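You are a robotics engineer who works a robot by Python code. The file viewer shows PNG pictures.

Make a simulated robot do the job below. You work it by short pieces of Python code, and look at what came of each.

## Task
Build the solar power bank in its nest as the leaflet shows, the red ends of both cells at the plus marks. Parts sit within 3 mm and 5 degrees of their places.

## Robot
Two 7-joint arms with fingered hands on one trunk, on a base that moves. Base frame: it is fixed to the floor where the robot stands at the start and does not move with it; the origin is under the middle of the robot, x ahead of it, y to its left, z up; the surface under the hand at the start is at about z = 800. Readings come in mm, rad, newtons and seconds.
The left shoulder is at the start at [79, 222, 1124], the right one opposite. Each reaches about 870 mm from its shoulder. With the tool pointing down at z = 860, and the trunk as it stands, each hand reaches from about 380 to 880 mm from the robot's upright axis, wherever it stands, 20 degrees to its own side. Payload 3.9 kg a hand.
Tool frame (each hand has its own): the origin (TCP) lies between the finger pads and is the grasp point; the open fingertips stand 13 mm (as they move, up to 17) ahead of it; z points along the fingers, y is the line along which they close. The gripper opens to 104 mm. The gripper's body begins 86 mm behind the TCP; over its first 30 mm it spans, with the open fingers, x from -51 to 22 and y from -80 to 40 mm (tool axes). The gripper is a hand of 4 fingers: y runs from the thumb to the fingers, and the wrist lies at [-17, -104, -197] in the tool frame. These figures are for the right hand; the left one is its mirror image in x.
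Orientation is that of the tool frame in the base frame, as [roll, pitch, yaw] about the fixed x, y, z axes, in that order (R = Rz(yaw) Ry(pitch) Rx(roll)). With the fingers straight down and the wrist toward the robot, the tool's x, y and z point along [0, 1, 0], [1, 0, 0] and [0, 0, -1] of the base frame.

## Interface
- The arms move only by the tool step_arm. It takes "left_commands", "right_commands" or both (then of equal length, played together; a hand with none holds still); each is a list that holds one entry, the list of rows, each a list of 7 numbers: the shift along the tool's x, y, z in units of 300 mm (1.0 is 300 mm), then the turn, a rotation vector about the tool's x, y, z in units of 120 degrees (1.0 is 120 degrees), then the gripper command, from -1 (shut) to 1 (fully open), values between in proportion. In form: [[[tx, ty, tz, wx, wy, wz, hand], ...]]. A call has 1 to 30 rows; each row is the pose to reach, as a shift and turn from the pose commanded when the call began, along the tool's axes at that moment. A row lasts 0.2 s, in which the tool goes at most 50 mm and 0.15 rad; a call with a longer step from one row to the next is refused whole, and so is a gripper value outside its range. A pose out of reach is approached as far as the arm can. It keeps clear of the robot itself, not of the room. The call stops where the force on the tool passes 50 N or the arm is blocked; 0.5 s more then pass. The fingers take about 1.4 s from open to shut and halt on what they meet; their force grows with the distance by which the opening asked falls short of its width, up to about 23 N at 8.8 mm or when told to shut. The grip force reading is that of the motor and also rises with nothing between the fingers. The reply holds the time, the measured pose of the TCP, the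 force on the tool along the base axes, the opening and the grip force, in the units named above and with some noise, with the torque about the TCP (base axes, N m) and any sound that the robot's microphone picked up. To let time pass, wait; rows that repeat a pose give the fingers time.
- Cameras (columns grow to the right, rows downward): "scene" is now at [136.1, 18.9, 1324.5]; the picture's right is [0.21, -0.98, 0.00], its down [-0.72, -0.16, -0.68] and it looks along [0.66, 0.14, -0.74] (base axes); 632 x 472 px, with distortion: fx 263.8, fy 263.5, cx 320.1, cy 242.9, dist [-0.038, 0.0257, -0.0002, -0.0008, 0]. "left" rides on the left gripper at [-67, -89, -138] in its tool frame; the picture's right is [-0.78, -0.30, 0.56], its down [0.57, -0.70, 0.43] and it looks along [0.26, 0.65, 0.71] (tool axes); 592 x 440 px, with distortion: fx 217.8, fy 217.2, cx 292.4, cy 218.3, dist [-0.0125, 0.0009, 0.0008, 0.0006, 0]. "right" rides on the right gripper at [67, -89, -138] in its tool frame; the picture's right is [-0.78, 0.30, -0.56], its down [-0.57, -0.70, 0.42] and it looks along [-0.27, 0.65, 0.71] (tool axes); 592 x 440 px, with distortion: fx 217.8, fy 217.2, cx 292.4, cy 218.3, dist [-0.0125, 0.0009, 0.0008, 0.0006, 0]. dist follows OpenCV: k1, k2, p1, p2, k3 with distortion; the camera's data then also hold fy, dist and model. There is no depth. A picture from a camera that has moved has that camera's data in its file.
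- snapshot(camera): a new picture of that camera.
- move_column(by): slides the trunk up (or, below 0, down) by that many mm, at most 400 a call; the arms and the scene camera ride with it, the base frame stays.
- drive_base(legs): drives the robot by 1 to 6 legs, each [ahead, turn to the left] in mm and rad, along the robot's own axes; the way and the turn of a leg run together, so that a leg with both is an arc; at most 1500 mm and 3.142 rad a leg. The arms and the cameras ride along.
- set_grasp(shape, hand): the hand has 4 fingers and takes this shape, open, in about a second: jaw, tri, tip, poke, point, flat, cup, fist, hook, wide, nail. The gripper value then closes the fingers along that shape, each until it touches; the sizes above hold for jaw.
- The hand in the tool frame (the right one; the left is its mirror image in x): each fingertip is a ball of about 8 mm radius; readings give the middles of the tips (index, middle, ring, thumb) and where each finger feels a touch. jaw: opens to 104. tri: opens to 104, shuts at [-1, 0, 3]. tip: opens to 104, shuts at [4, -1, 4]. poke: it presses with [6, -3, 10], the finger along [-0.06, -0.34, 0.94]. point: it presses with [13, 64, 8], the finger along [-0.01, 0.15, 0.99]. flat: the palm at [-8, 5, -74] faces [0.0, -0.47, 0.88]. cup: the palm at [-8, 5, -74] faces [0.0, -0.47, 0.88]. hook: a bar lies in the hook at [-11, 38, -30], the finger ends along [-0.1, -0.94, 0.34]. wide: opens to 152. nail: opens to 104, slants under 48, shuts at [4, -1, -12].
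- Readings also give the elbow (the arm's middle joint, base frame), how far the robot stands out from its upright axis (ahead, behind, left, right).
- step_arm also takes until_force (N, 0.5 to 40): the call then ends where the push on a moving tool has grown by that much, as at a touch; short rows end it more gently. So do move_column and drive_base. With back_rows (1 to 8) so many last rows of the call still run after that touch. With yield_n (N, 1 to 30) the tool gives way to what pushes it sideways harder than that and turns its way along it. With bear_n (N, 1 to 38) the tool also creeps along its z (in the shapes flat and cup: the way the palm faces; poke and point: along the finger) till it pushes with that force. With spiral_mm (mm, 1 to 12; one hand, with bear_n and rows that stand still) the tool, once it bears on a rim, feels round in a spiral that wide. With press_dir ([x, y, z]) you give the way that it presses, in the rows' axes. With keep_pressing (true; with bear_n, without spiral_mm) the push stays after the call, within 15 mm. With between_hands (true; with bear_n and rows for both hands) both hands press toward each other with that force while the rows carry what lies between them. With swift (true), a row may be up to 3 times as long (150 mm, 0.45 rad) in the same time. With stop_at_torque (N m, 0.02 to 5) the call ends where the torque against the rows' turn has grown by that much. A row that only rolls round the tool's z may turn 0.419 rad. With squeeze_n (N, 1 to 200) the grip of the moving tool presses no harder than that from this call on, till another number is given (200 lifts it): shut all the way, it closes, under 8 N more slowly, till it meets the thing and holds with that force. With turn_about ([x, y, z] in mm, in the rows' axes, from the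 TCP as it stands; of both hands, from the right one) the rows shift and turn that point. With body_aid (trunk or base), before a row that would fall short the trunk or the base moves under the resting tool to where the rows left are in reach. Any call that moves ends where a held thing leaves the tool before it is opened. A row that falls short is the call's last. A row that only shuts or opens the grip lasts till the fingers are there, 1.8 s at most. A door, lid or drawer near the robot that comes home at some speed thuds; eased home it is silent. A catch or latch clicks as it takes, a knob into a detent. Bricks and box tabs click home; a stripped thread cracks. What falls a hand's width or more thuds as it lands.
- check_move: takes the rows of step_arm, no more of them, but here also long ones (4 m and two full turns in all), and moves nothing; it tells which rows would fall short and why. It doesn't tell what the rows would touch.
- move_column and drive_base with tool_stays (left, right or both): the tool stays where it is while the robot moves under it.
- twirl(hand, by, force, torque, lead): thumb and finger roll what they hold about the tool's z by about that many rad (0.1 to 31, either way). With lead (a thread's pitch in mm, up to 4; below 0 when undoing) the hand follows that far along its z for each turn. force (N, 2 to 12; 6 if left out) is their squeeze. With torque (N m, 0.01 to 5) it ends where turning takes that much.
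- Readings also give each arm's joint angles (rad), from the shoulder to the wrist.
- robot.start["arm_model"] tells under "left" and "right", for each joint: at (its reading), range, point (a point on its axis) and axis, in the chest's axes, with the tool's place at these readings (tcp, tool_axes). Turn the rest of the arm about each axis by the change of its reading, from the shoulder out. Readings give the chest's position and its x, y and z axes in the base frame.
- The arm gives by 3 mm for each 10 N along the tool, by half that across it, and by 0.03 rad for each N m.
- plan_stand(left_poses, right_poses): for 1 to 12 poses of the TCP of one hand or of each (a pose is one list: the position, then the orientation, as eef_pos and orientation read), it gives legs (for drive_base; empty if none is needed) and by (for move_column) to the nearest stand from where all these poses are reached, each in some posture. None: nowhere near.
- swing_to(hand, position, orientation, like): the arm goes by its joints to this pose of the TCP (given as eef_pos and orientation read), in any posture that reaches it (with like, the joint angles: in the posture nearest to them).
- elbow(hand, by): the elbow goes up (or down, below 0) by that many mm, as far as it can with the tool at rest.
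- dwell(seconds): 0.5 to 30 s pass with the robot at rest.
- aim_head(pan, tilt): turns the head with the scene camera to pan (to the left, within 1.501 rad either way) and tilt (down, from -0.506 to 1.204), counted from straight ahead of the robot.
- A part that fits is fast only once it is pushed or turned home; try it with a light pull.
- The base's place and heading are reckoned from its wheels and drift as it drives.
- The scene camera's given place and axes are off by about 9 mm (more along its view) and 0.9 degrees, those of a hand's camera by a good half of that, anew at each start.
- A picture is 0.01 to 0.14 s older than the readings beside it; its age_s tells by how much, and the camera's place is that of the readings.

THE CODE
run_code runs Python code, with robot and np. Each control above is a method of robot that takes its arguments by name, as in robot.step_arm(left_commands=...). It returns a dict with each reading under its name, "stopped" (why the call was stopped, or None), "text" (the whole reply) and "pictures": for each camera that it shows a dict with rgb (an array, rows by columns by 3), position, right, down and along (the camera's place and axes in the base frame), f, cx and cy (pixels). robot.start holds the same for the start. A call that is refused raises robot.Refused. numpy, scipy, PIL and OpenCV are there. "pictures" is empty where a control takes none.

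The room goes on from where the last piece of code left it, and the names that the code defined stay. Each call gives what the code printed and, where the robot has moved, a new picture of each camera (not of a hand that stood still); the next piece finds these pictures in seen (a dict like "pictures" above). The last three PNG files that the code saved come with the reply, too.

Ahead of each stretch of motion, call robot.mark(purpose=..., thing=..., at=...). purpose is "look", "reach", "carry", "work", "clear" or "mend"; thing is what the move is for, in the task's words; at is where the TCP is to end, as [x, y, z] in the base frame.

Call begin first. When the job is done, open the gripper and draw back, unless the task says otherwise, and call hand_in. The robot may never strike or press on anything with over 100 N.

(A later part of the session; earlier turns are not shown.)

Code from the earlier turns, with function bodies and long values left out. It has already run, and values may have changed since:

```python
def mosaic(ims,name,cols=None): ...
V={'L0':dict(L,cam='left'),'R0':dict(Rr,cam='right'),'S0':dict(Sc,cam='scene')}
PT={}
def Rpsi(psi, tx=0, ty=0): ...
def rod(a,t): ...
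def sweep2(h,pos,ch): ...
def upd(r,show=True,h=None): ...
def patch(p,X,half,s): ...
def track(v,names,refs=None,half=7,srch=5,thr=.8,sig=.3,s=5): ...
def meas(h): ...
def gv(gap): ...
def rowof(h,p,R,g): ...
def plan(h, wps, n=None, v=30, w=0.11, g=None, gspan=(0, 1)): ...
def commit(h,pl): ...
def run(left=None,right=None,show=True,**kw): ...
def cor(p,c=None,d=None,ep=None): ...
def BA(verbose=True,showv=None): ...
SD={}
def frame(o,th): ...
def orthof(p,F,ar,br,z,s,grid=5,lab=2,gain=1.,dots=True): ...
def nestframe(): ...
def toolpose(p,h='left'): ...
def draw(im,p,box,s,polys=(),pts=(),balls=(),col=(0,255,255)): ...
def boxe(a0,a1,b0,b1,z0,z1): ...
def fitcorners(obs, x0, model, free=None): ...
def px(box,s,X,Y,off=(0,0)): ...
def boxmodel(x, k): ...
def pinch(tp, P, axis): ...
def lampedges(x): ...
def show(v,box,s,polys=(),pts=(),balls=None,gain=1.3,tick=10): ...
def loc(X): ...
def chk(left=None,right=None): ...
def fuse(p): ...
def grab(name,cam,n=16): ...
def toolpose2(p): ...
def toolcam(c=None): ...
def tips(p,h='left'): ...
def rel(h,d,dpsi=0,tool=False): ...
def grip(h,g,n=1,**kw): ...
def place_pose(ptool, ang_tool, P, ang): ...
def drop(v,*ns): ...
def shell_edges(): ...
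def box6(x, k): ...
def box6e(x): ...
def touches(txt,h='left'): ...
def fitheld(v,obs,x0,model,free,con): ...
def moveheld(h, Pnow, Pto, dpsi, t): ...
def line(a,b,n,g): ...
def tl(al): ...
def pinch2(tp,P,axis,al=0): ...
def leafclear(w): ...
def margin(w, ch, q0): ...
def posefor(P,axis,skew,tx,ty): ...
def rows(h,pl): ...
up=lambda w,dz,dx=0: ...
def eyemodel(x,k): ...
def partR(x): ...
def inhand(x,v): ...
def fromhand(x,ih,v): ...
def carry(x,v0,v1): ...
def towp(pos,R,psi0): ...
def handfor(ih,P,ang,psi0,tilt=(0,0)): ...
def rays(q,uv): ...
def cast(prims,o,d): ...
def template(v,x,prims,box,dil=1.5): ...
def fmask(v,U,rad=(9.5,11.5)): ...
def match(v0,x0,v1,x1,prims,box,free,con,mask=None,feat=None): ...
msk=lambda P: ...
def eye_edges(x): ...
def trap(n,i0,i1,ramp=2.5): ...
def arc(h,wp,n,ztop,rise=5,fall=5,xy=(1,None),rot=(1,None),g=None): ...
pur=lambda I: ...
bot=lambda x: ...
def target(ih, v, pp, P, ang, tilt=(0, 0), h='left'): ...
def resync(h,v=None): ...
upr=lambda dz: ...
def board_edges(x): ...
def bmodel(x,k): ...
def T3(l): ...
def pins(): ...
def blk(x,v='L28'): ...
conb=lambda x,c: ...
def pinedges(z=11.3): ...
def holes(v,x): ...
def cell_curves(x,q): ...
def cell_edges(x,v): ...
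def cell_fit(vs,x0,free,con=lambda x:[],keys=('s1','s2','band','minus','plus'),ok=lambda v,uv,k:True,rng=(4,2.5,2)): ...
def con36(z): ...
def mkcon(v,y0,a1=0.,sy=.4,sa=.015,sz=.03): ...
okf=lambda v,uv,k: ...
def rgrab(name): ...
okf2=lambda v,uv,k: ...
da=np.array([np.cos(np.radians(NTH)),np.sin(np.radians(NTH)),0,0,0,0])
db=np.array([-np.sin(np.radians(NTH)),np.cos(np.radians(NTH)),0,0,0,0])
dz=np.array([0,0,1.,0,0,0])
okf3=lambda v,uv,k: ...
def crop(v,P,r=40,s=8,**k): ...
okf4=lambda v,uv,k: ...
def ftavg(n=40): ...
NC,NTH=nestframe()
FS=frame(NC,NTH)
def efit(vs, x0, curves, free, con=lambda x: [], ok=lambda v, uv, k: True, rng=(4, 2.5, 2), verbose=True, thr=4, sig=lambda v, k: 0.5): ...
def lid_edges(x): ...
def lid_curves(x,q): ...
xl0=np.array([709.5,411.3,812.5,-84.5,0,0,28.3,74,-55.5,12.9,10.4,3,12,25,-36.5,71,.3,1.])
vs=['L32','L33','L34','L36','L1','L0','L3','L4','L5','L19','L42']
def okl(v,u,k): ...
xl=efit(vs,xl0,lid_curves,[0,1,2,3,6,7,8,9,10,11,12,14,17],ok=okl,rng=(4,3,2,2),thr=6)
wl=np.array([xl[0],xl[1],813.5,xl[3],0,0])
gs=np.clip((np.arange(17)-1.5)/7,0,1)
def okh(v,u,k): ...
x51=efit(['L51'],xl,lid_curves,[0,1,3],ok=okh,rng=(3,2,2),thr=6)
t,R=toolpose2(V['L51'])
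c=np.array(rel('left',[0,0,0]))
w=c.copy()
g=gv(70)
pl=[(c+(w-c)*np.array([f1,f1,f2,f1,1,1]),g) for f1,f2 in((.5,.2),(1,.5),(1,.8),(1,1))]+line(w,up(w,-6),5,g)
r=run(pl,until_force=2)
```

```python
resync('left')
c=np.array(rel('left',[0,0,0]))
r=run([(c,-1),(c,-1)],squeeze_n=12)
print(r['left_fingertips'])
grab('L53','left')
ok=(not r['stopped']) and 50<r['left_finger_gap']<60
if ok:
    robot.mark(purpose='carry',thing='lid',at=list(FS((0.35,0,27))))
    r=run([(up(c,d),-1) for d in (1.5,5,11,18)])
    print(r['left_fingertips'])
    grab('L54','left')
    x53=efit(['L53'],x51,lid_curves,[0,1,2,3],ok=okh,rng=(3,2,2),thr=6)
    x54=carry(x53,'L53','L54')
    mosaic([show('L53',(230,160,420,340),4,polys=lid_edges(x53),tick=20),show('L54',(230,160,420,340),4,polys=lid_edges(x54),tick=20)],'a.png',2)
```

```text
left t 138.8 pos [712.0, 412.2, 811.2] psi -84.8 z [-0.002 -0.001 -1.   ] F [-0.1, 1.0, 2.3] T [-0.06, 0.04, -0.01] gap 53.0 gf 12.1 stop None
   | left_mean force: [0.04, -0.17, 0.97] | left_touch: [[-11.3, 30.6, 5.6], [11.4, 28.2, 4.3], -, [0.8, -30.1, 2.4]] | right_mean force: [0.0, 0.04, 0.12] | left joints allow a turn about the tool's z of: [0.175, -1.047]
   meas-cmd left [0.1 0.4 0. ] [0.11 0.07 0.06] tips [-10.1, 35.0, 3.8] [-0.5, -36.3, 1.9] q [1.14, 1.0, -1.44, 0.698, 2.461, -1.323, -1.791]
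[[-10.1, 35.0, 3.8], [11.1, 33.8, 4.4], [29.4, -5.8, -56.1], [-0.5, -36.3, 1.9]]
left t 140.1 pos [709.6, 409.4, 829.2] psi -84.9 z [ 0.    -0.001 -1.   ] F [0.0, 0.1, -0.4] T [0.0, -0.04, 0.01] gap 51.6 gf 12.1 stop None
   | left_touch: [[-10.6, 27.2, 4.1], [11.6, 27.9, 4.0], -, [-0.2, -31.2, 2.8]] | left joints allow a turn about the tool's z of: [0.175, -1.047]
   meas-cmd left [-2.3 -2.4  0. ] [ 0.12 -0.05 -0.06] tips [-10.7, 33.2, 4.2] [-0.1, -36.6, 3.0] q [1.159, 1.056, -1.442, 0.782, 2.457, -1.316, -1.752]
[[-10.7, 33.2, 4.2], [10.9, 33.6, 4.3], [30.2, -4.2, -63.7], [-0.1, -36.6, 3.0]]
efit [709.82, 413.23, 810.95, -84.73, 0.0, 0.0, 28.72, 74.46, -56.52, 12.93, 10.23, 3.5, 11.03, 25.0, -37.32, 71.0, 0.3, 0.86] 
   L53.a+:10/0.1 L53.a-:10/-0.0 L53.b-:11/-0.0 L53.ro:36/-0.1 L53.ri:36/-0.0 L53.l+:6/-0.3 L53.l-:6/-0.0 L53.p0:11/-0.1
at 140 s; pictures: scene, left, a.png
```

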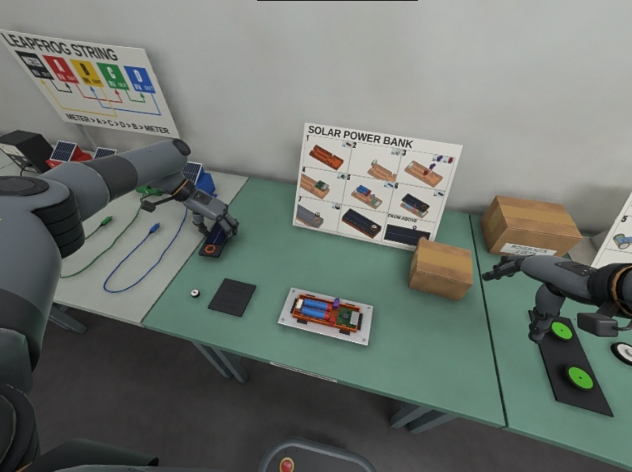

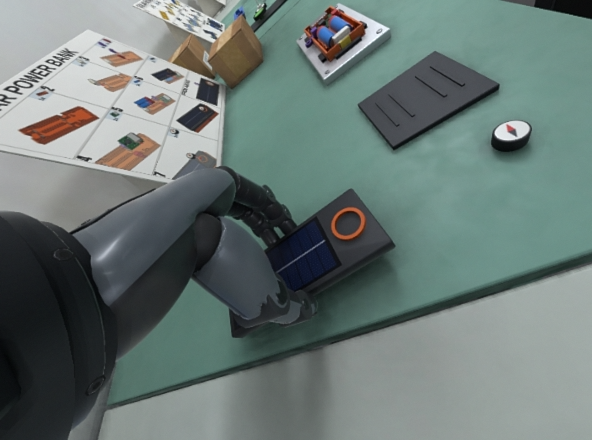

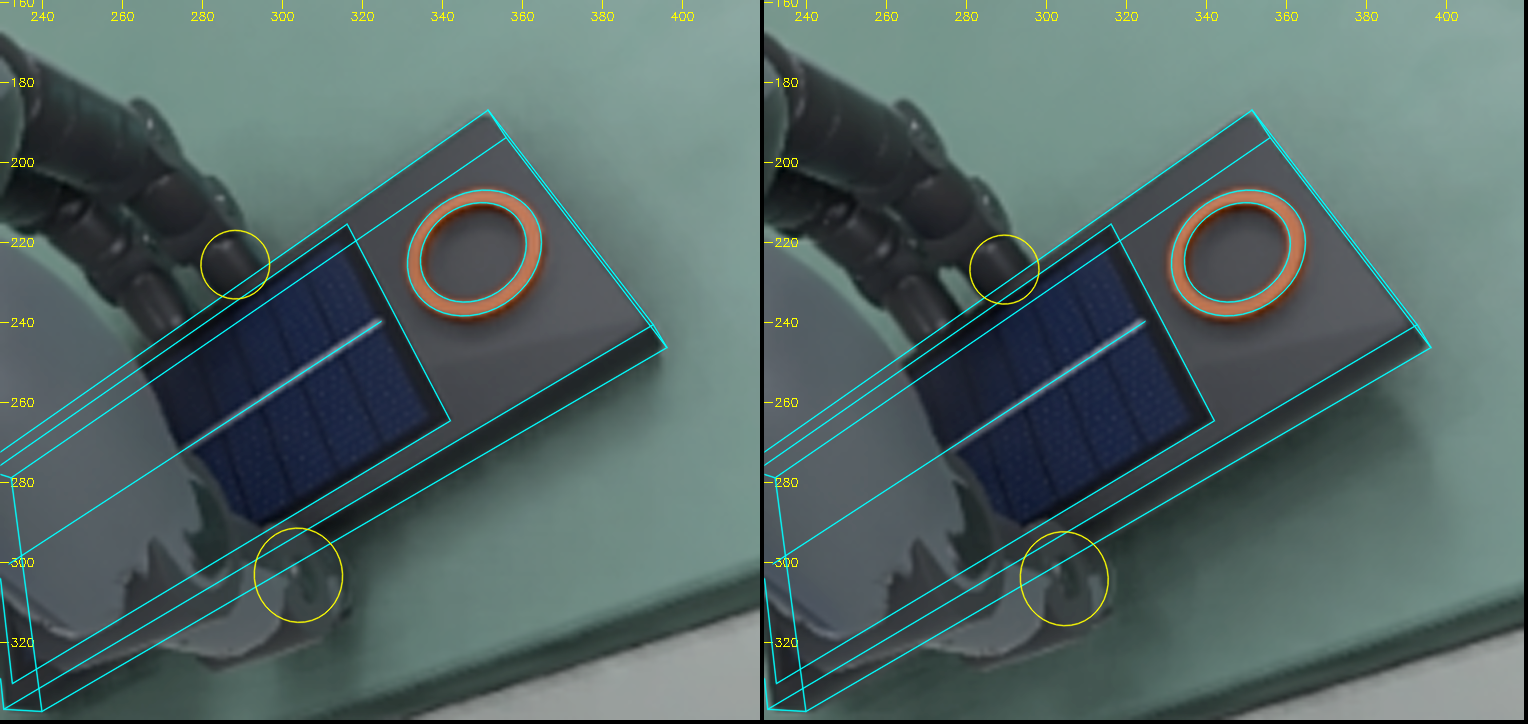

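```python
x54=efit(['L54'],x54,lid_curves,[0,1,2,3,4,5],ok=okh,rng=(2,2),thr=6,con=lambda z:[(z[4]-x54[4])/.7,(z[5]-x54[5])/.7])
ihl=inhand(x54,'L54'); print(np.round(ihl[0],2),np.round(ihl[1],3))
resync('left')
wh=np.array(handfor(ihl,FS((0.35,0,39)),NTH,-2.6)); print(wh)
pl=arc('left',wh,20,868,rise=4,fall=4,xy=(1,18.5),rot=(1,18))
print(np.round([p[0][:4] for p in pl]).tolist())
if chk(pl):
    r=run(pl)
    print(r['left_fingertips'],r['chest position'])
    grab('L55','left'); grab('R24','right'); grab('S12','scene')
    track('L55',['pNL','pFR','pNR','pFL'],refs=['L6','L7','L9','L37','L39','L42'])
    track('R24',['pNL','pFR','pNR','pFL','sFR','sNR'],refs=['R3','R16'])
    x55=carry(x54,'L54','L55'); print(np.round(loc(x55[:3]),2),x55[3:6])
    mosaic([show('L55',(220,140,500,400),4,polys=lid_edges(x55)+shell_edges(),tick=20),crop('R24',FS((0,0,22)),70,6,polys=lid_edges(x55))],'a.png',2)
```

```text
efit [709.42, 410.56, 827.25, -84.93, -0.49, -0.31, 28.72, 74.46, -56.52, 12.93, 10.23, 3.5, 11.03, 25.0, -37.32, 71.0, 0.3, 0.86] 
   L54.a+:10/0.2 L54.a-:10/1.1 L54.b-:11/-0.3 L54.ro:36/-0.2 L54.ri:36/0.1 L54.l+:6/-0.1 L54.l-:6/-0.2 L54.p0:11/0.1
[-1.07 -0.81  2.24] [[-0.001  1.     0.008]
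 [ 1.     0.001 -0.005]
 [-0.005  0.008 -1.   ]]
[542.15385978  57.83411284 851.59022573  -2.4567011    0.28374002   0.47893646]
max step mm 27 deg 5.6
[[710.0, 409.0, 834.0, -85.0], [708.0, 405.0, 849.0, -84.0], [702.0, 393.0, 863.0, -80.0], [692.0, 373.0, 868.0, -75.0], [681.0, 349.0, 868.0, -69.0], [669.0, 325.0, 868.0, -63.0], [658.0, 300.0, 868.0, -58.0], [646.0, 276.0, 868.0, -52.0], [635.0, 252.0, 868.0, -47.0], [623.0, 228.0, 868.0, -41.0], [611.0, 203.0, 868.0, -35.0], [600.0, 179.0, 868.0, -30.0], [588.0, 155.0, 868.0, -24.0], [577.0, 131.0, 868.0, -18.0], [565.0, 106.0, 868.0, -13.0], [554.0, 82.0, 868.0, -7.0], [546.0, 66.0, 866.0, -4.0], [542.0, 58.0, 860.0, -2.0], [542.0, 58.0, 854.0, -2.0], [542.0, 58.0, 852.0, -2.0]]
['every row is in reach']
left t 144.5 pos [543.8, 59.1, 851.9] psi -2.4 z [-0.002  0.005 -1.   ] F [0.3, 0.1, 0.0] T [0.05, 0.0, -0.03] gap 51.1 gf 12.4 stop None
   | left_touch: [[-10.3, 26.8, 4.5], [11.6, 26.9, 4.4], -, [0.6, -30.4, 2.7]] | left joints allow a turn about the tool's z of: [1.396, -1.222]
   meas-cmd left [1.6 1.3 0.3] [-0.2  -0.13  0.06] tips [-10.7, 33.2, 4.2] [-0.4, -35.8, 3.2] q [1.134, 1.03, -1.712, 2.381, 0.339, -1.346, 1.847]
[[-10.7, 33.2, 4.2], [10.9, 33.6, 4.3], [30.2, -4.2, -63.7], [-0.4, -35.8, 3.2]] [110.6, 0.1, 1182.5]
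L55 pNL 0.99 (-0.7 -1.6); pFR 1.00 (-1.0 -0.1)
R24 pFR 1.00 (-1.1 -0.4); pNR 1.00 (-1.4 -1.0); sFR 0.99 (-0.6 0.8); sNR 0.99 (0.1 -0.2)
[ 2.22  0.5  38.54] [-2.4945475  -0.17947161 -0.07820467]
at 144 s; pictures: scene, left, a.png
```

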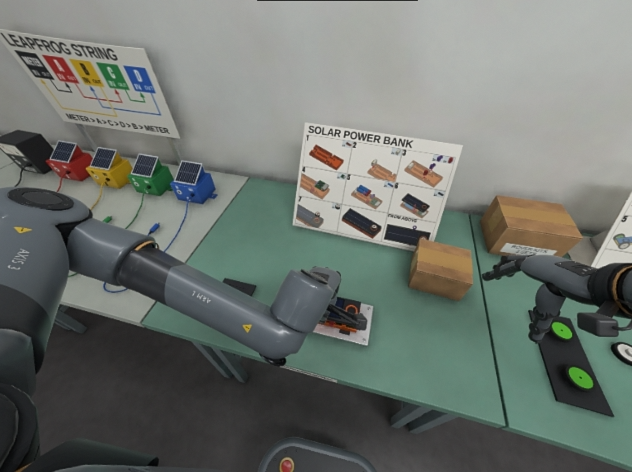

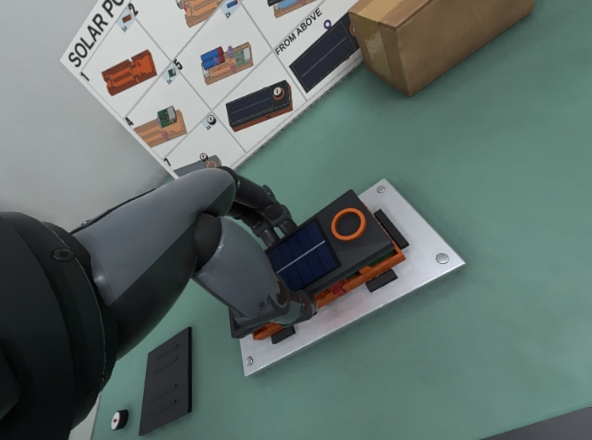

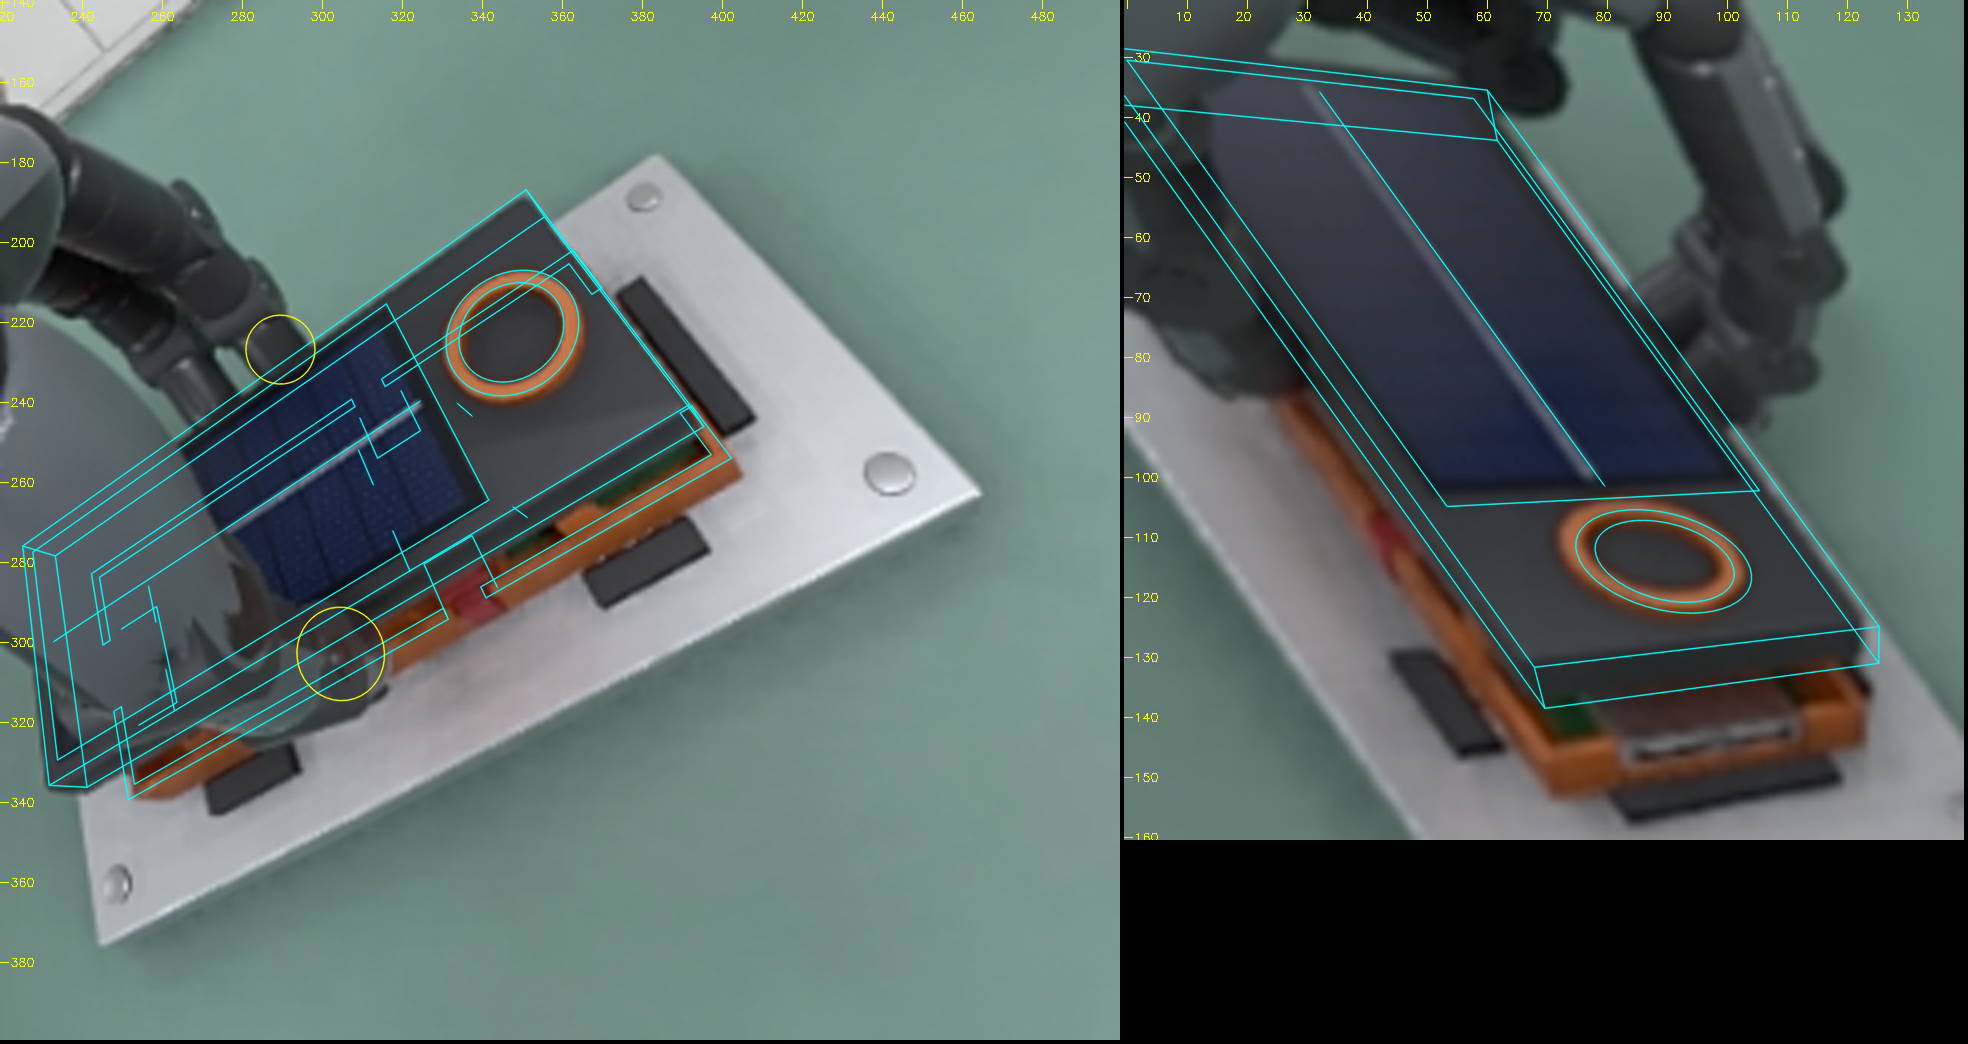

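```python
BA(True,showv=['L55','R24','R16','R3']); NC,NTH=nestframe(); FS=frame(NC,NTH); print(NC,NTH)
for n in ('sFL','sNL','sFR','sNR','pFL','pNL','pFR','pNR'): print(n,np.round(loc(PT[n]),2),np.round(SD[n],2))
x55=carry(x54,'L54','L55'); print(np.round(loc(x55[:3]),2),x55[3:6])
def okh2(v,u,k):
    if v[0]=='L': return (u[0]>305 if k in('a-','t-','a+') else u[0]>296) and k not in('a-','b-')
    return k in('l+','l-','ro','ri') or (k=='a+' and not(66<u[1]<95)) or (k=='b+' and u[0]>22)
x55b=efit(['L55','R24'],x55,lid_curves,[0,1,2,3,4,5],ok=okh2,rng=(3,2,2),thr=5,con=lambda z:[(z[4]-x55[4])/.5,(z[5]-x55[5])/.5])
print(np.round(loc(x55b[:3]),2),x55b[3:6], np.round(inhand(x55b,'L55')[0],2))
mosaic([show('L55',(280,170,420,310),7,polys=lid_edges(x55b)+shell_edges(),tick=20,gain=1.7),crop('R24',FS((0,0,22)),70,7,polys=lid_edges(x55b)+shell_edges(),gain=1.7)],'a.png',2)
```

```text
left [ 0.55 -0.8  -5.87] [ 0.04  0.39 -0.69] sd [0.35 0.27 0.4 ] [0.04 0.04 0.03]
right [0.17 2.31 1.7 ] [ 0.05 -0.22 -0.5 ] sd [0.79 0.72 0.8 ] [0.09 0.13 0.07]
scene [ 3.42 -5.06  4.57] [-0.58  0.75 -0.11] sd [1.45 1.6  0.86] [0.15 0.13 0.08]
L55 rms 0.15 d [0.2 0.3 0.7] [ 0.04 -0.03 -0.  ] {}
R24 rms 0.48 d [ 0.3 -0.   0.1] [ 0.01 -0.03 -0.03] {'sNR': [-0.9, 0.2]}
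R16 rms 0.46 d [0.2 0.1 0.1] [ 0.01 -0.01 -0.02] {}
R3 rms 0.43 d [-0.3  0.2  0. ] [0.02 0.03 0.02] {'sNR': [-0.8, 0.3]}
[540.9186458   56.82142025 810.30231317] -2.539286106259969
sFL [40.46 94.9   1.45] [0.13 0.14 0.56]
sNL [-39.73  94.96   1.6 ] [0.14 0.14 0.57]
sFR [ 40.21 -94.91   1.22] [0.14 0.13 0.55]
sNR [-39.84 -94.91   1.41] [0.15 0.14 0.56]
pFL [ 49.59 104.92   0.04] [0.13 0.15 0.55]
pNL [-49.59 104.55   0.01] [0.13 0.14 0.55]
pFR [  49.74 -104.75    0.07] [0.14 0.13 0.55]
pNR [ -49.74 -104.72   -0.12] [0.16 0.14 0.56]
[ 2.54  0.87 39.38] [-2.49853379 -0.13736811 -0.10709895]
efit [542.15, 57.82, 850.56, -2.38, -0.23, 0.99, 28.72, 74.46, -56.52, 12.93, 10.23, 3.5, 11.03, 25.0, -37.32, 71.0, 0.3, 0.86] 
   L55.a+:8/0.0 L55.ro:36/-0.2 L55.ri:36/-0.1 L55.l+:6/-0.4 L55.l-:6/0.0 L55.p0:11/-0.1 R24.a+:16/0.3 R24.b+:6/0.0 R24.ro:36/-0.3 R24.ri:36/-0.2 R24.l+:20/0.3 R24.l-:20/0.6
[ 1.19  1.05 40.26] [-2.38187728 -0.22607828  0.9896869 ] [-0.89 -2.16  1.36]
at 144 s; pictures: a.png
```

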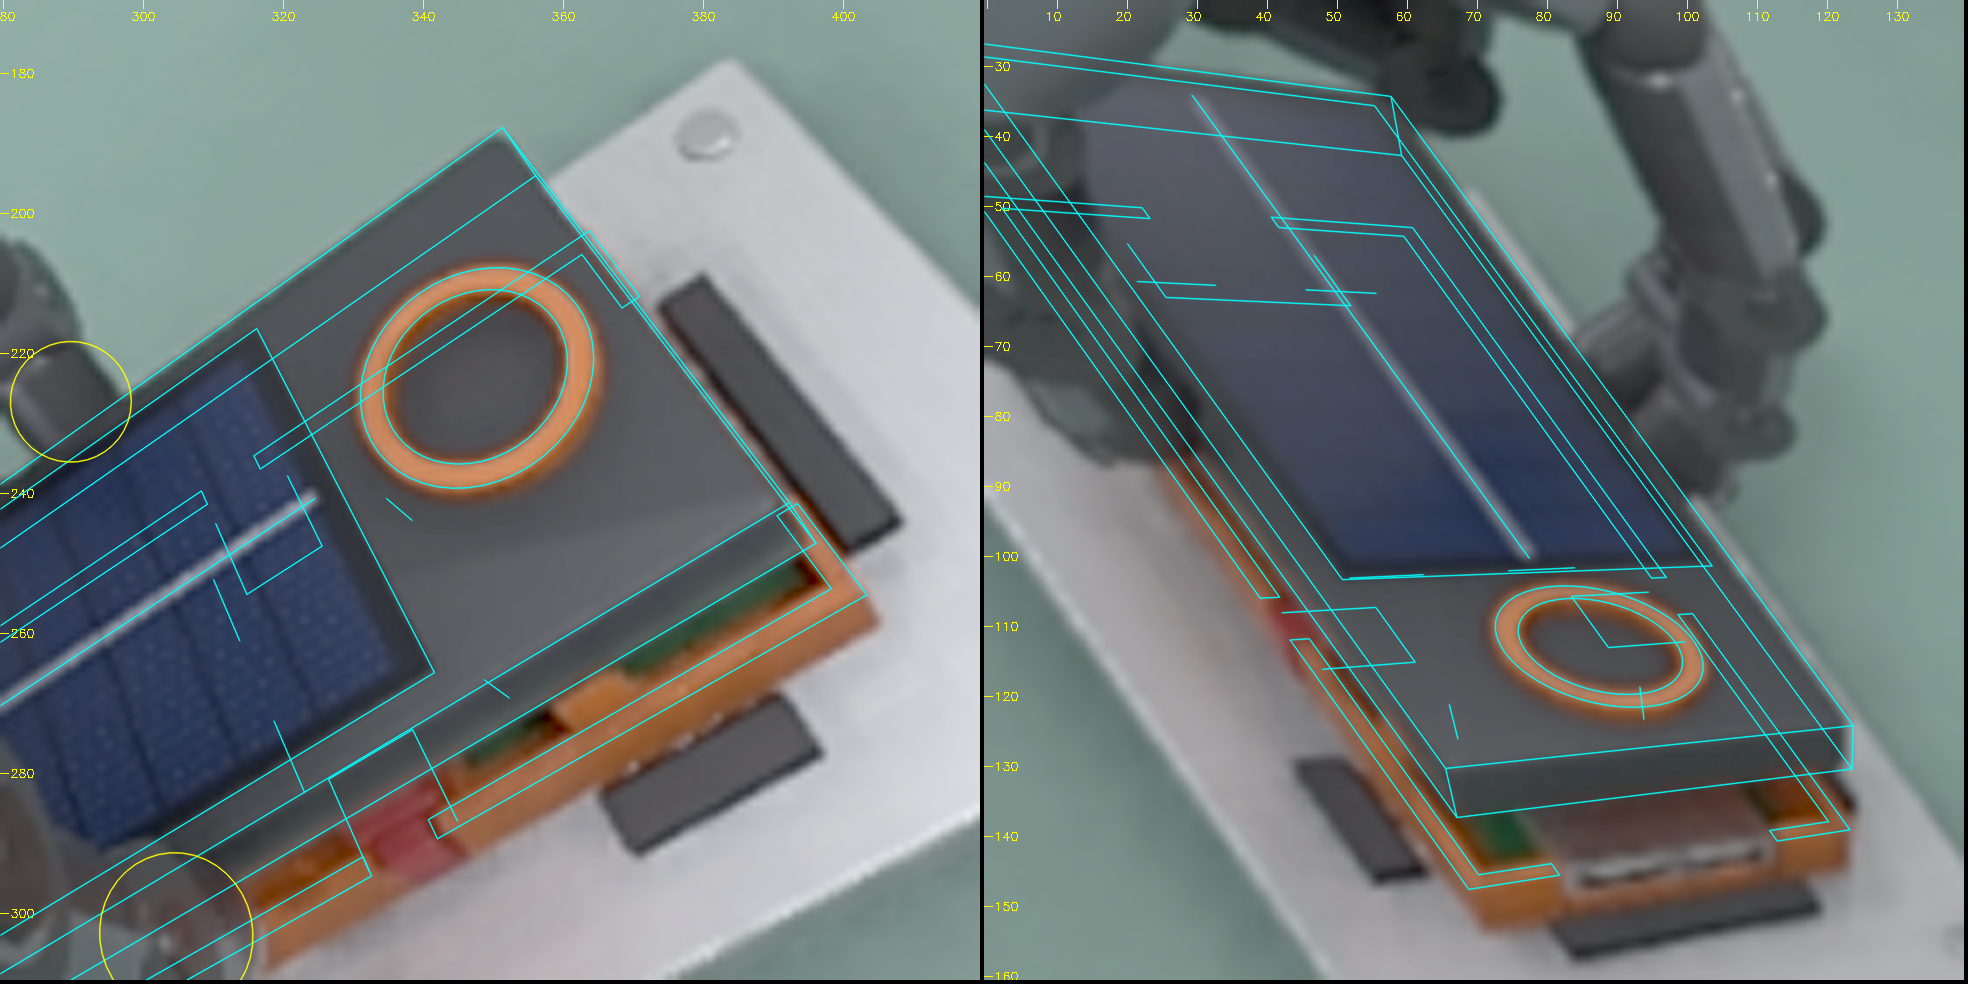

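```python
c=np.array(rel('left',[0,0,0]))
w1=c-.85*da-1.0*db-5.8*dz+np.array([0,0,0,-.1,0,0])
r=run([(c+(w1-c)*np.array([.7,.7,.35,1,1,1]),-1),(c+(w1-c)*np.array([1,1,.75,1,1,1]),-1),(w1,-1)],until_force=2.5)
def lidmeas(vl,vr,xprev,vprev,fixtilt=.4):
    global NC,NTH,FS
    grab(vl,'left'); rgrab(vr,'R24')
    track(vl,['pNL','pFR','pNR','pFL'],refs=['L6','L7','L9','L37','L39','L42'])
    track(vr,['pNL','pFR','pNR','pFL','sFR','sNR'],refs=['R3','R16'])
    BA(False); NC,NTH=nestframe(); FS=frame(NC,NTH)
    x0=carry(xprev,vprev,vl); print('carried',np.round(loc(x0[:3]),2),np.round(x0[3:6],2))
    x=efit([vl,vr],x0,lid_curves,[0,1,2,3,4,5],ok=okh3,rng=(3,2,2),thr=5,con=lambda z:[(z[4]-x0[4])/fixtilt,(z[5]-x0[5])/fixtilt])
    print(np.round(loc(x[:3]),2),np.round(x[3:6],2),'NTH',round(NTH,2),np.round(inhand(x,vl)[0],2))
    mosaic([show(vl,(280,170,420,310),7,polys=lid_edges(x)+shell_out(),tick=20,gain=1.7),crop(vr,FS((0,0,22)),70,7,polys=lid_edges(x)+shell_out(),gain=1.7)],'a.png',2)
    return x
def okh3(v,u,k):
    if v[0]=='L': return (u[0]>305 if k in('a-','t-','a+') else u[0]>296) and k not in('a-','b-')
    return k in('l+','l-','ro','ri') or (k=='a+' and not(66<u[1]<100)) or (k=='b+' and u[0]>22)
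shell_out=lambda:[FS([(.3-28.7,75,14.5),(.3-28.7,-75,14.5),(.3+28.7,-75,14.5)])]
x56=lidmeas('L56','R25',x55b,'L55')
```

```text
left t 145.4 pos [543.9, 59.5, 846.4] psi -2.4 z [-0.002  0.005 -1.   ] F [0.4, -0.7, 0.5] T [0.03, 0.0, -0.02] gap 51.1 gf 12.5 stop None
   | left_touch: [[-9.7, 27.2, 3.5], [10.4, 27.0, 3.8], -, [0.0, -30.7, 3.1]] | left joints allow a turn about the tool's z of: [1.396, -1.222]
   meas-cmd left [2.6 2.6 0.6] [-0.2  -0.13  0.16] tips [-10.7, 33.2, 4.2] [-0.4, -35.8, 3.2] q [1.124, 1.021, -1.719, 2.37, 0.323, -1.344, 1.85]
L56 pNL 0.99 (-0.4 0.6); pFR 1.00 (-0.3 1.3)
R25 pFR 1.00 (-0.3 -0.2); pNR 1.00 (-0.7 -0.7); sFR 0.99 (0.4 1.1); sNR 0.98 (0.8 0.1)
carried [ 0.49  0.85 34.98] [-2.37 -0.27  0.97]
efit [541.49, 57.67, 845.02, -2.33, -0.26, 0.83, 28.72, 74.46, -56.52, 12.93, 10.23, 3.5, 11.03, 25.0, -37.32, 71.0, 0.3, 0.86] 
   L56.a+:8/-0.0 L56.ro:36/-0.2 L56.ri:36/-0.1 L56.l+:6/-0.4 L56.l-:6/0.1 L56.p0:11/-0.1 R25.a+:14/0.1 R25.b+:6/0.1 R25.ro:36/-0.3 R25.ri:36/-0.3 R25.l+:20/0.4 R25.l-:20/0.5
[ 0.55  0.86 34.75] [-2.33 -0.26  0.83] NTH -2.55 [-0.91 -2.08  1.58]
at 145 s; pictures: scene, left, a.png
```

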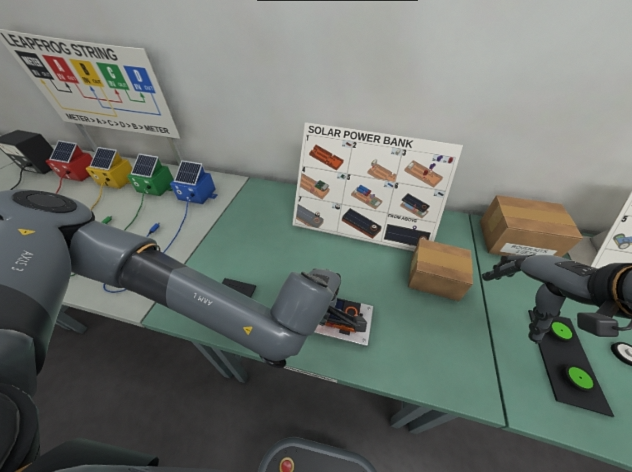

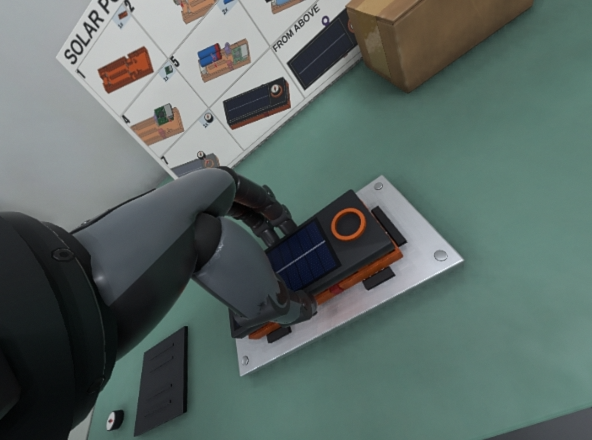

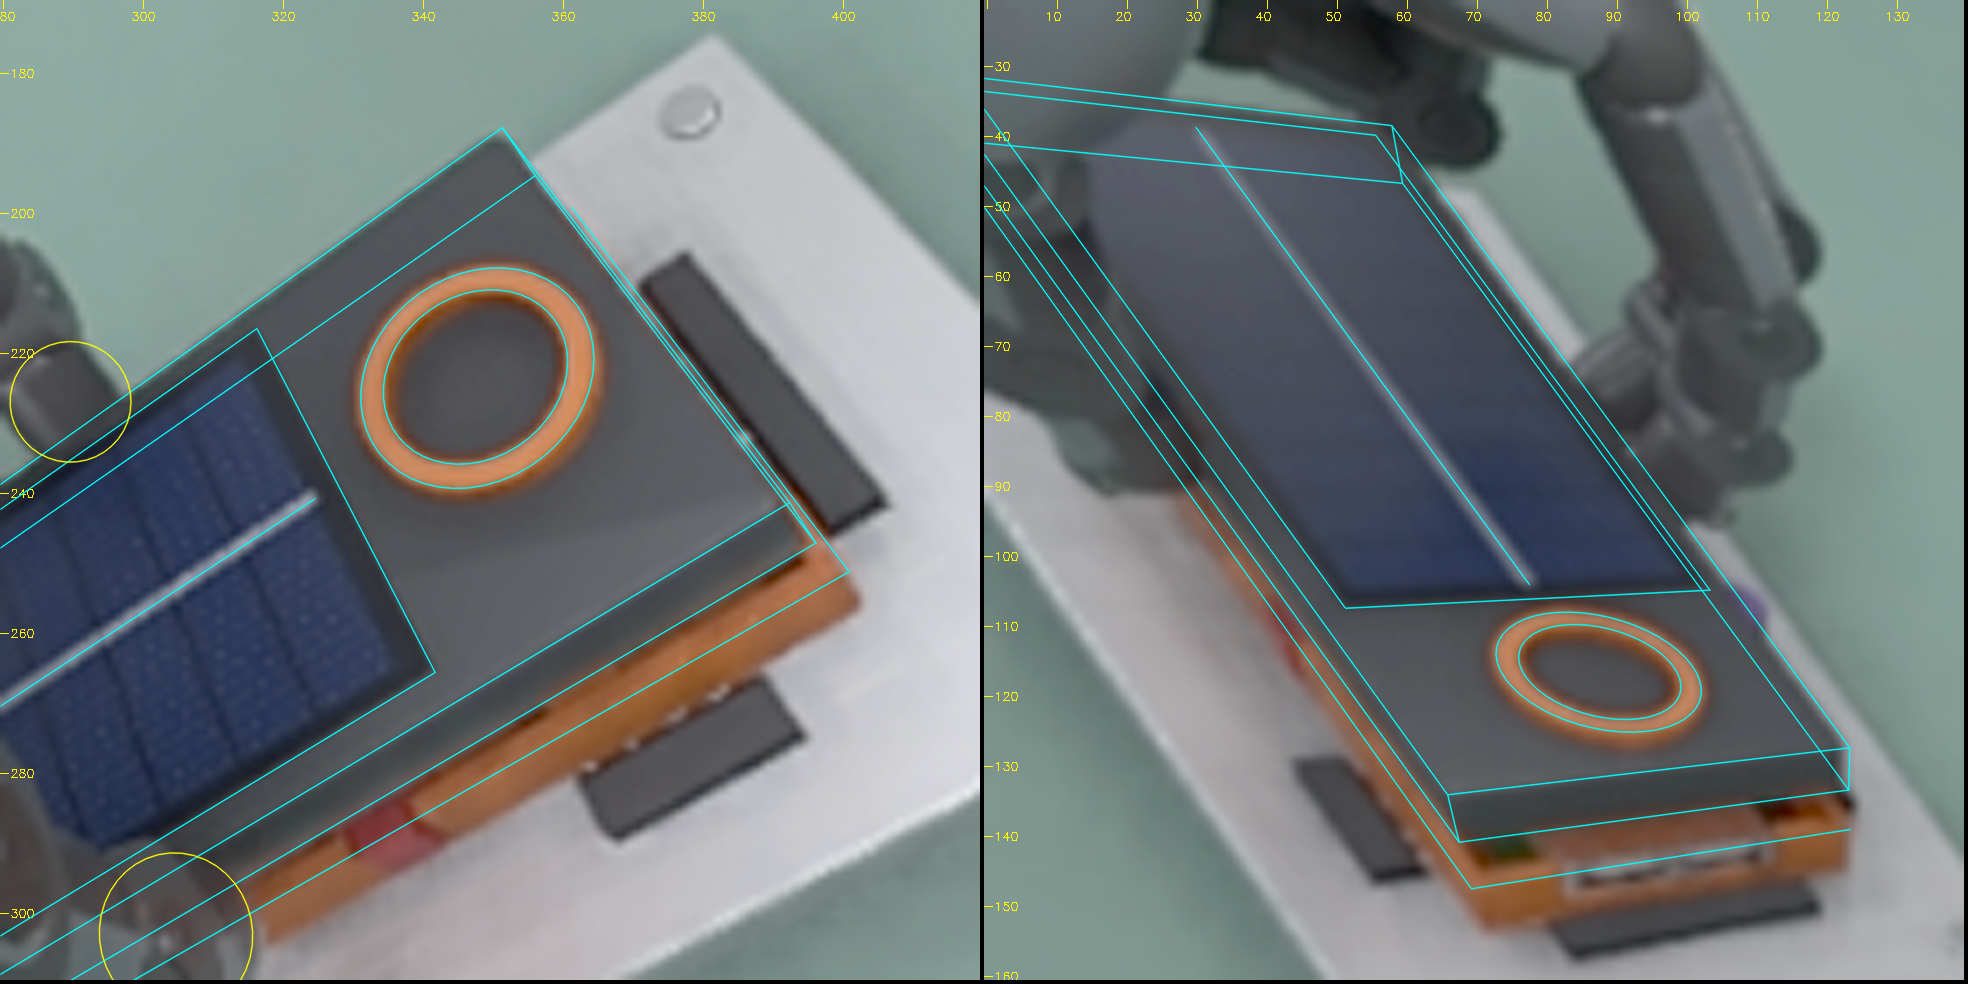

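```python
c=np.array(rel('left',[0,0,0]))
w1=c-.25*da-.7*db+np.array([0,0,0,-.2,0,0])
pl=[(w1-.6*dz,-1)]+line(w1-.6*dz,w1-11*dz,8,-1)
r=run(pl,until_force=3)
x57=lidmeas('L57','R26',x56,'L56',fixtilt=.8)
```

```text
left t 147.6 pos [543.2, 57.3, 840.7] psi -2.9 z [-0.003  0.007 -1.   ] F [-0.8, -0.3, 2.3] T [0.02, -0.05, 0.04] gap 51.1 gf 12.2 stop stopped in row 8 (left hand): the force on the tool changed by as much as was asked; the commanded pose now lies on the row's line, as far along as the tool got
   | left_touch: [[-9.9, 27.6, 4.2], [11.3, 26.7, 4.4], -, [0.3, -31.7, 2.9]] | left joints allow a turn about the tool's z of: [1.571, -1.222] | stopped in row 8 (left hand): the force on the tool changed by as much as was asked; the commanded pose now lies on the row's line, as far along as the tool got
   meas-cmd left [0. 0. 0.] [-0.08 -0.07 -0.1 ] tips [-10.7, 33.2, 4.2] [-0.4, -35.8, 3.2] q [1.136, 1.012, -1.744, 2.36, 0.311, -1.33, 1.862]
L57 pNL 1.00 (0.2 0.2); pFR 1.00 (0.3 -0.2)
R26 pFR 1.00 (-0.1 -0.2); pNR 1.00 (-0.4 -0.6); sFR 0.97 (0.5 1.3); sNR 0.97 (0.9 0.1)
carried [ 0.18 -0.92 28.09] [-2.81 -0.21  0.87]
efit [540.89, 55.9, 838.88, -2.73, 0.13, 0.5, 28.72, 74.46, -56.52, 12.93, 10.23, 3.5, 11.03, 25.0, -37.32, 71.0, 0.3, 0.86] 
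   L57.a+:8/0.0 L57.ro:36/-0.2 L57.ri:36/-0.1 L57.l+:6/-0.4 L57.l-:6/0.0 L57.p0:11/-0.1 R26.a+:10/0.2 R26.b+:5/-0.0 R26.ro:36/-0.3 R26.ri:36/-0.3 R26.l+:20/0.4 R26.l-:20/0.5
[ 0.04 -0.92 28.63] [-2.73  0.13  0.5 ] NTH -2.55 [-0.91 -2.23  1.04]
at 148 s; pictures: scene, left, a.png
```

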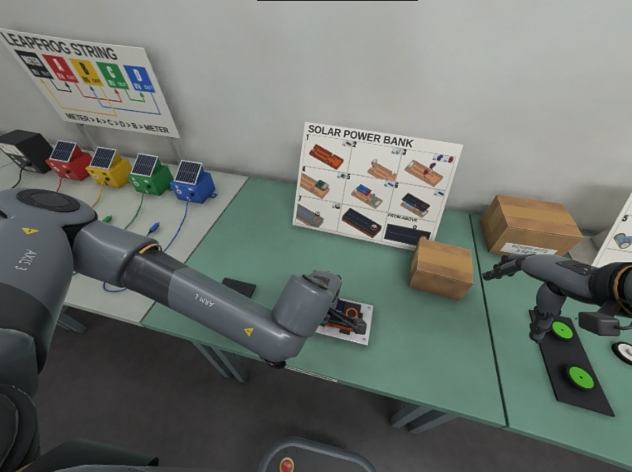

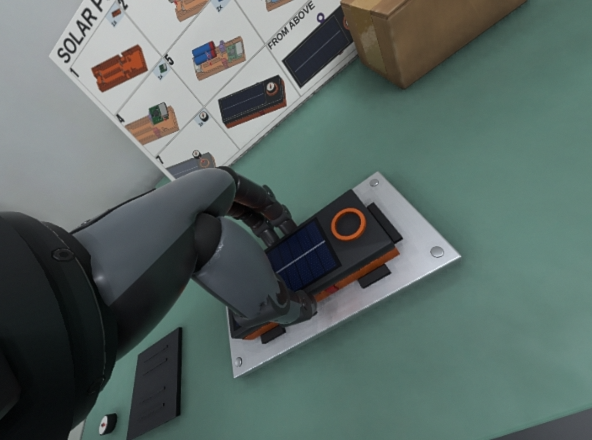

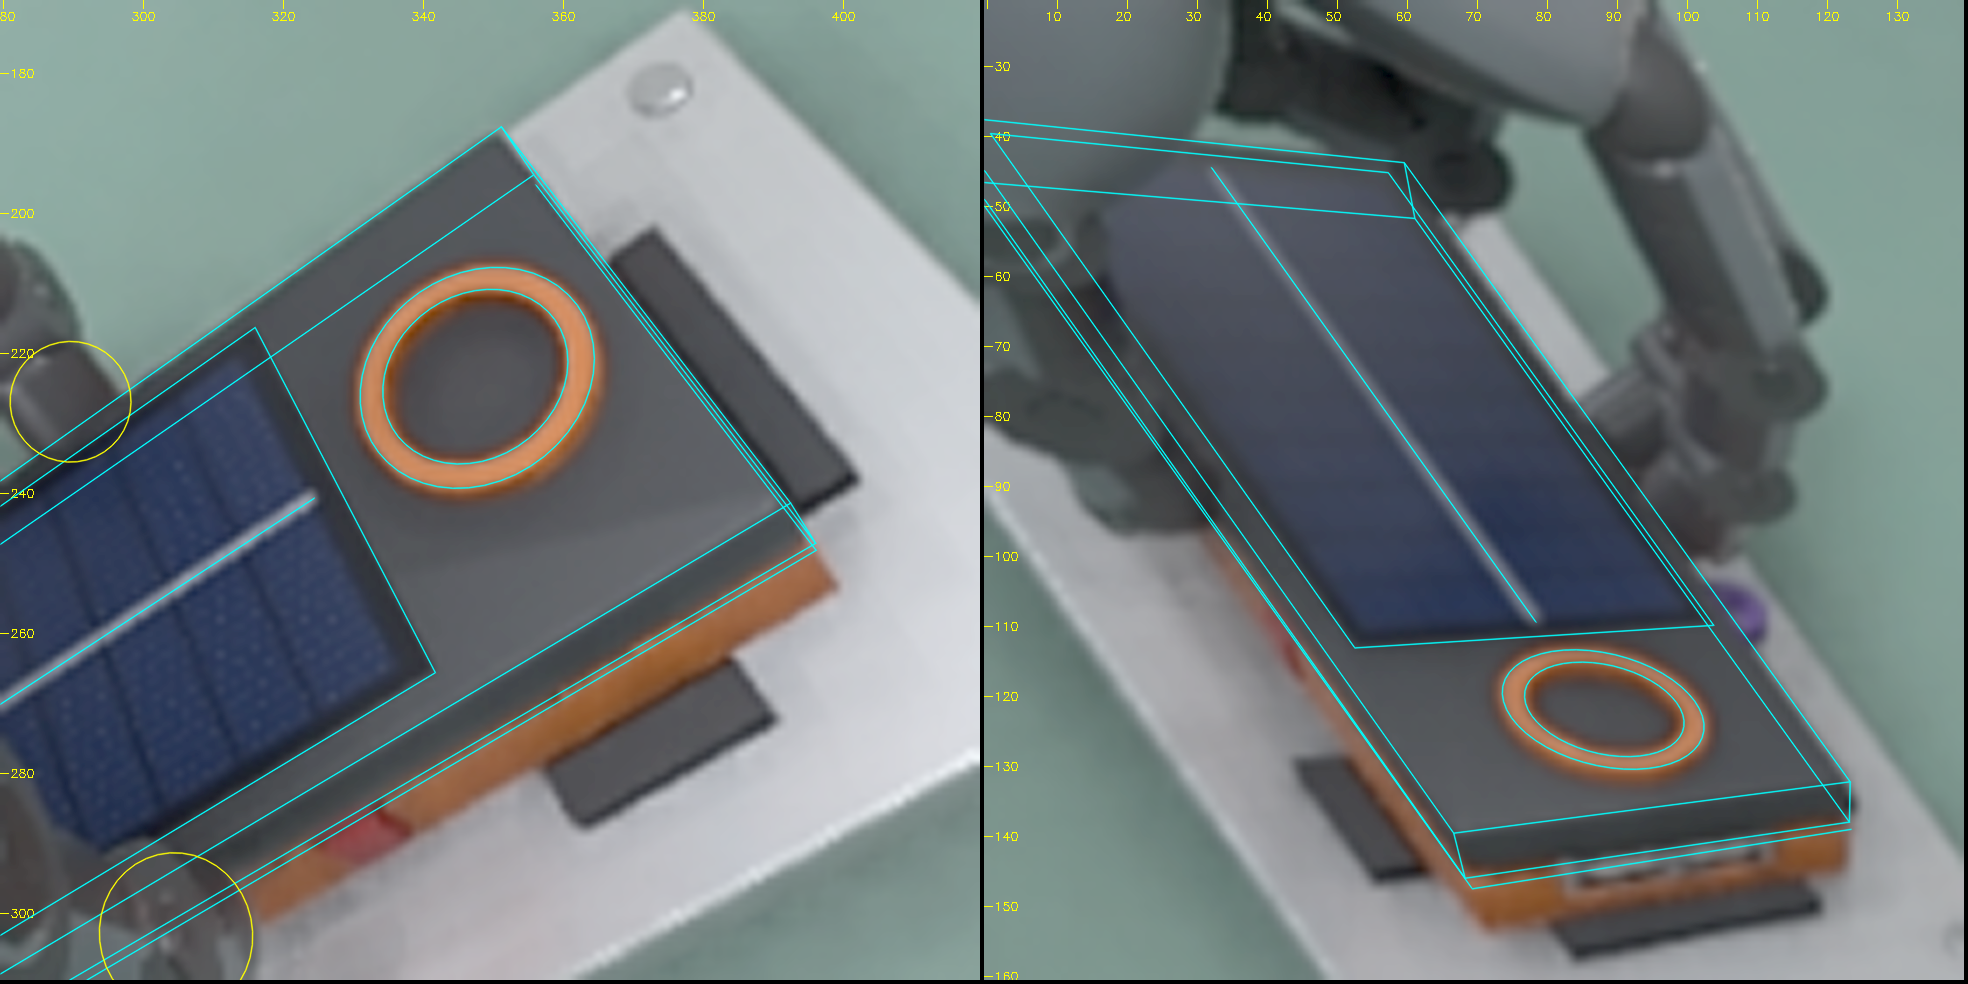

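```python
resync('left')
t,R=toolpose2(V['L57']); c=np.array(rel('left',[0,0,0])); off=t-c[:3]; print(off)
wa=np.array(list(FS((0.3,2.5,28.5))+[0,0,13+3]-Rpsi(-2.6)@np.array([0.5,0,0])-off)+[c[3],0,0]); print(wa,c)
robot.mark(purpose='work',thing='press the lid home',at=list(wa[:3]-[0,0,6]))
g1=gv(66)
pl=[(c,g1),(c+2*dz,g1),(c+8*dz,g1),(c+(wa-c)*np.array([.4,.4,.92,.5,.5,.5]),g1),(wa,g1),(wa,-1)]
r=run(pl,squeeze_n=200)
print(r['left_fingertips'])
grab('L58','left'); rgrab('R27','R24')
x58=efit(['R27'],x57,lid_curves,[0,1,3],ok=lambda v,u,k:k in('ro','ri') or (k in('l+','l-') and u[1]>95) or (k=='a+' and u[1]>100),rng=(3,2),thr=5)
print(np.round(loc(x58[:3]),2))
if not r['stopped'] and np.abs(x58[:2]-x57[:2]).max()<1.5:
    r=run([(wa,-1)]*8,bear_n=18)
    print(r['left_fingertips'])
    grab('L59','left'); rgrab('R28','R24')
    xls=np.array(list(FS((0.3,0,25.6)))+[NTH,0,0]+list(xl[6:]))
    mosaic([show('L59',(280,180,420,320),7,polys=lid_edges(xls),tick=20,gain=1.7),crop('R28',FS((0,0,22)),70,7,polys=lid_edges(xls),gain=1.7)],'a.png',2)
```

```text
[-0.03741557 -0.61136754 -0.78096644]
[541.31624066  59.4223183  855.53203818  -2.8523989    0.           0.        ] [543.2         57.3        840.7         -2.8523989    0.20584053   0.40107132]
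left t 152.6 pos [539.9, 59.2, 853.7] psi -2.9 z [-0.005  0.007 -1.   ] F [0.1, 0.3, -0.5] T [0.05, 0.0, -0.01] gap 0.0 gf 20.8 stop None
   | left joints allow a turn about the tool's z of: [1.396, -1.222]
   meas-cmd left [-1.4 -0.2 -1.8] [0.42 0.3  0.  ] tips [-7.0, 4.2, 4.1] [-0.5, -7.1, 2.9] q [1.148, 1.042, -1.723, 2.4, 0.34, -1.346, 1.848]
[[-7.0, 4.2, 4.1], [11.1, 2.6, 4.5], [29.6, -7.5, -54.7], [-0.5, -7.1, 2.9]]
efit [540.99, 55.77, 838.88, -2.63, 0.13, 0.5, 28.72, 74.46, -56.52, 12.93, 10.23, 3.5, 11.03, 25.0, -37.32, 71.0, 0.3, 0.86] 
   R27.a+:6/0.0 R27.ro:36/-0.3 R27.ri:36/-0.3 R27.l+:5/0.4 R27.l-:5/0.4
[ 0.15 -1.05 28.63]
left t 154.5 pos [540.9, 59.7, 849.9] psi -2.9 z [ 0.014 -0.002 -1.   ] F [0.5, 4.8, 18.9] T [-0.08, 0.04, 0.01] gap 0.0 gf 22.9 stop None
   | left_mean force: [0.12, 4.16, 14.68] | right_mean force: [0.07, -0.04, 0.05] | left joints allow a turn about the tool's z of: [1.571, -1.222] | heard: snap
   meas-cmd left [0. 0. 0.] [-0.1  -0.77 -0.  ] tips [-6.0, 3.7, 3.9] [0.5, -3.8, 2.3] q [1.131, 1.035, -1.728, 2.386, 0.3, -1.337, 1.857]
[[-6.0, 3.7, 3.9], [11.2, 0.6, 1.7], [30.1, -5.1, -64.6], [0.5, -3.8, 2.3]]
at 155 s; pictures: scene, left, a.png
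```

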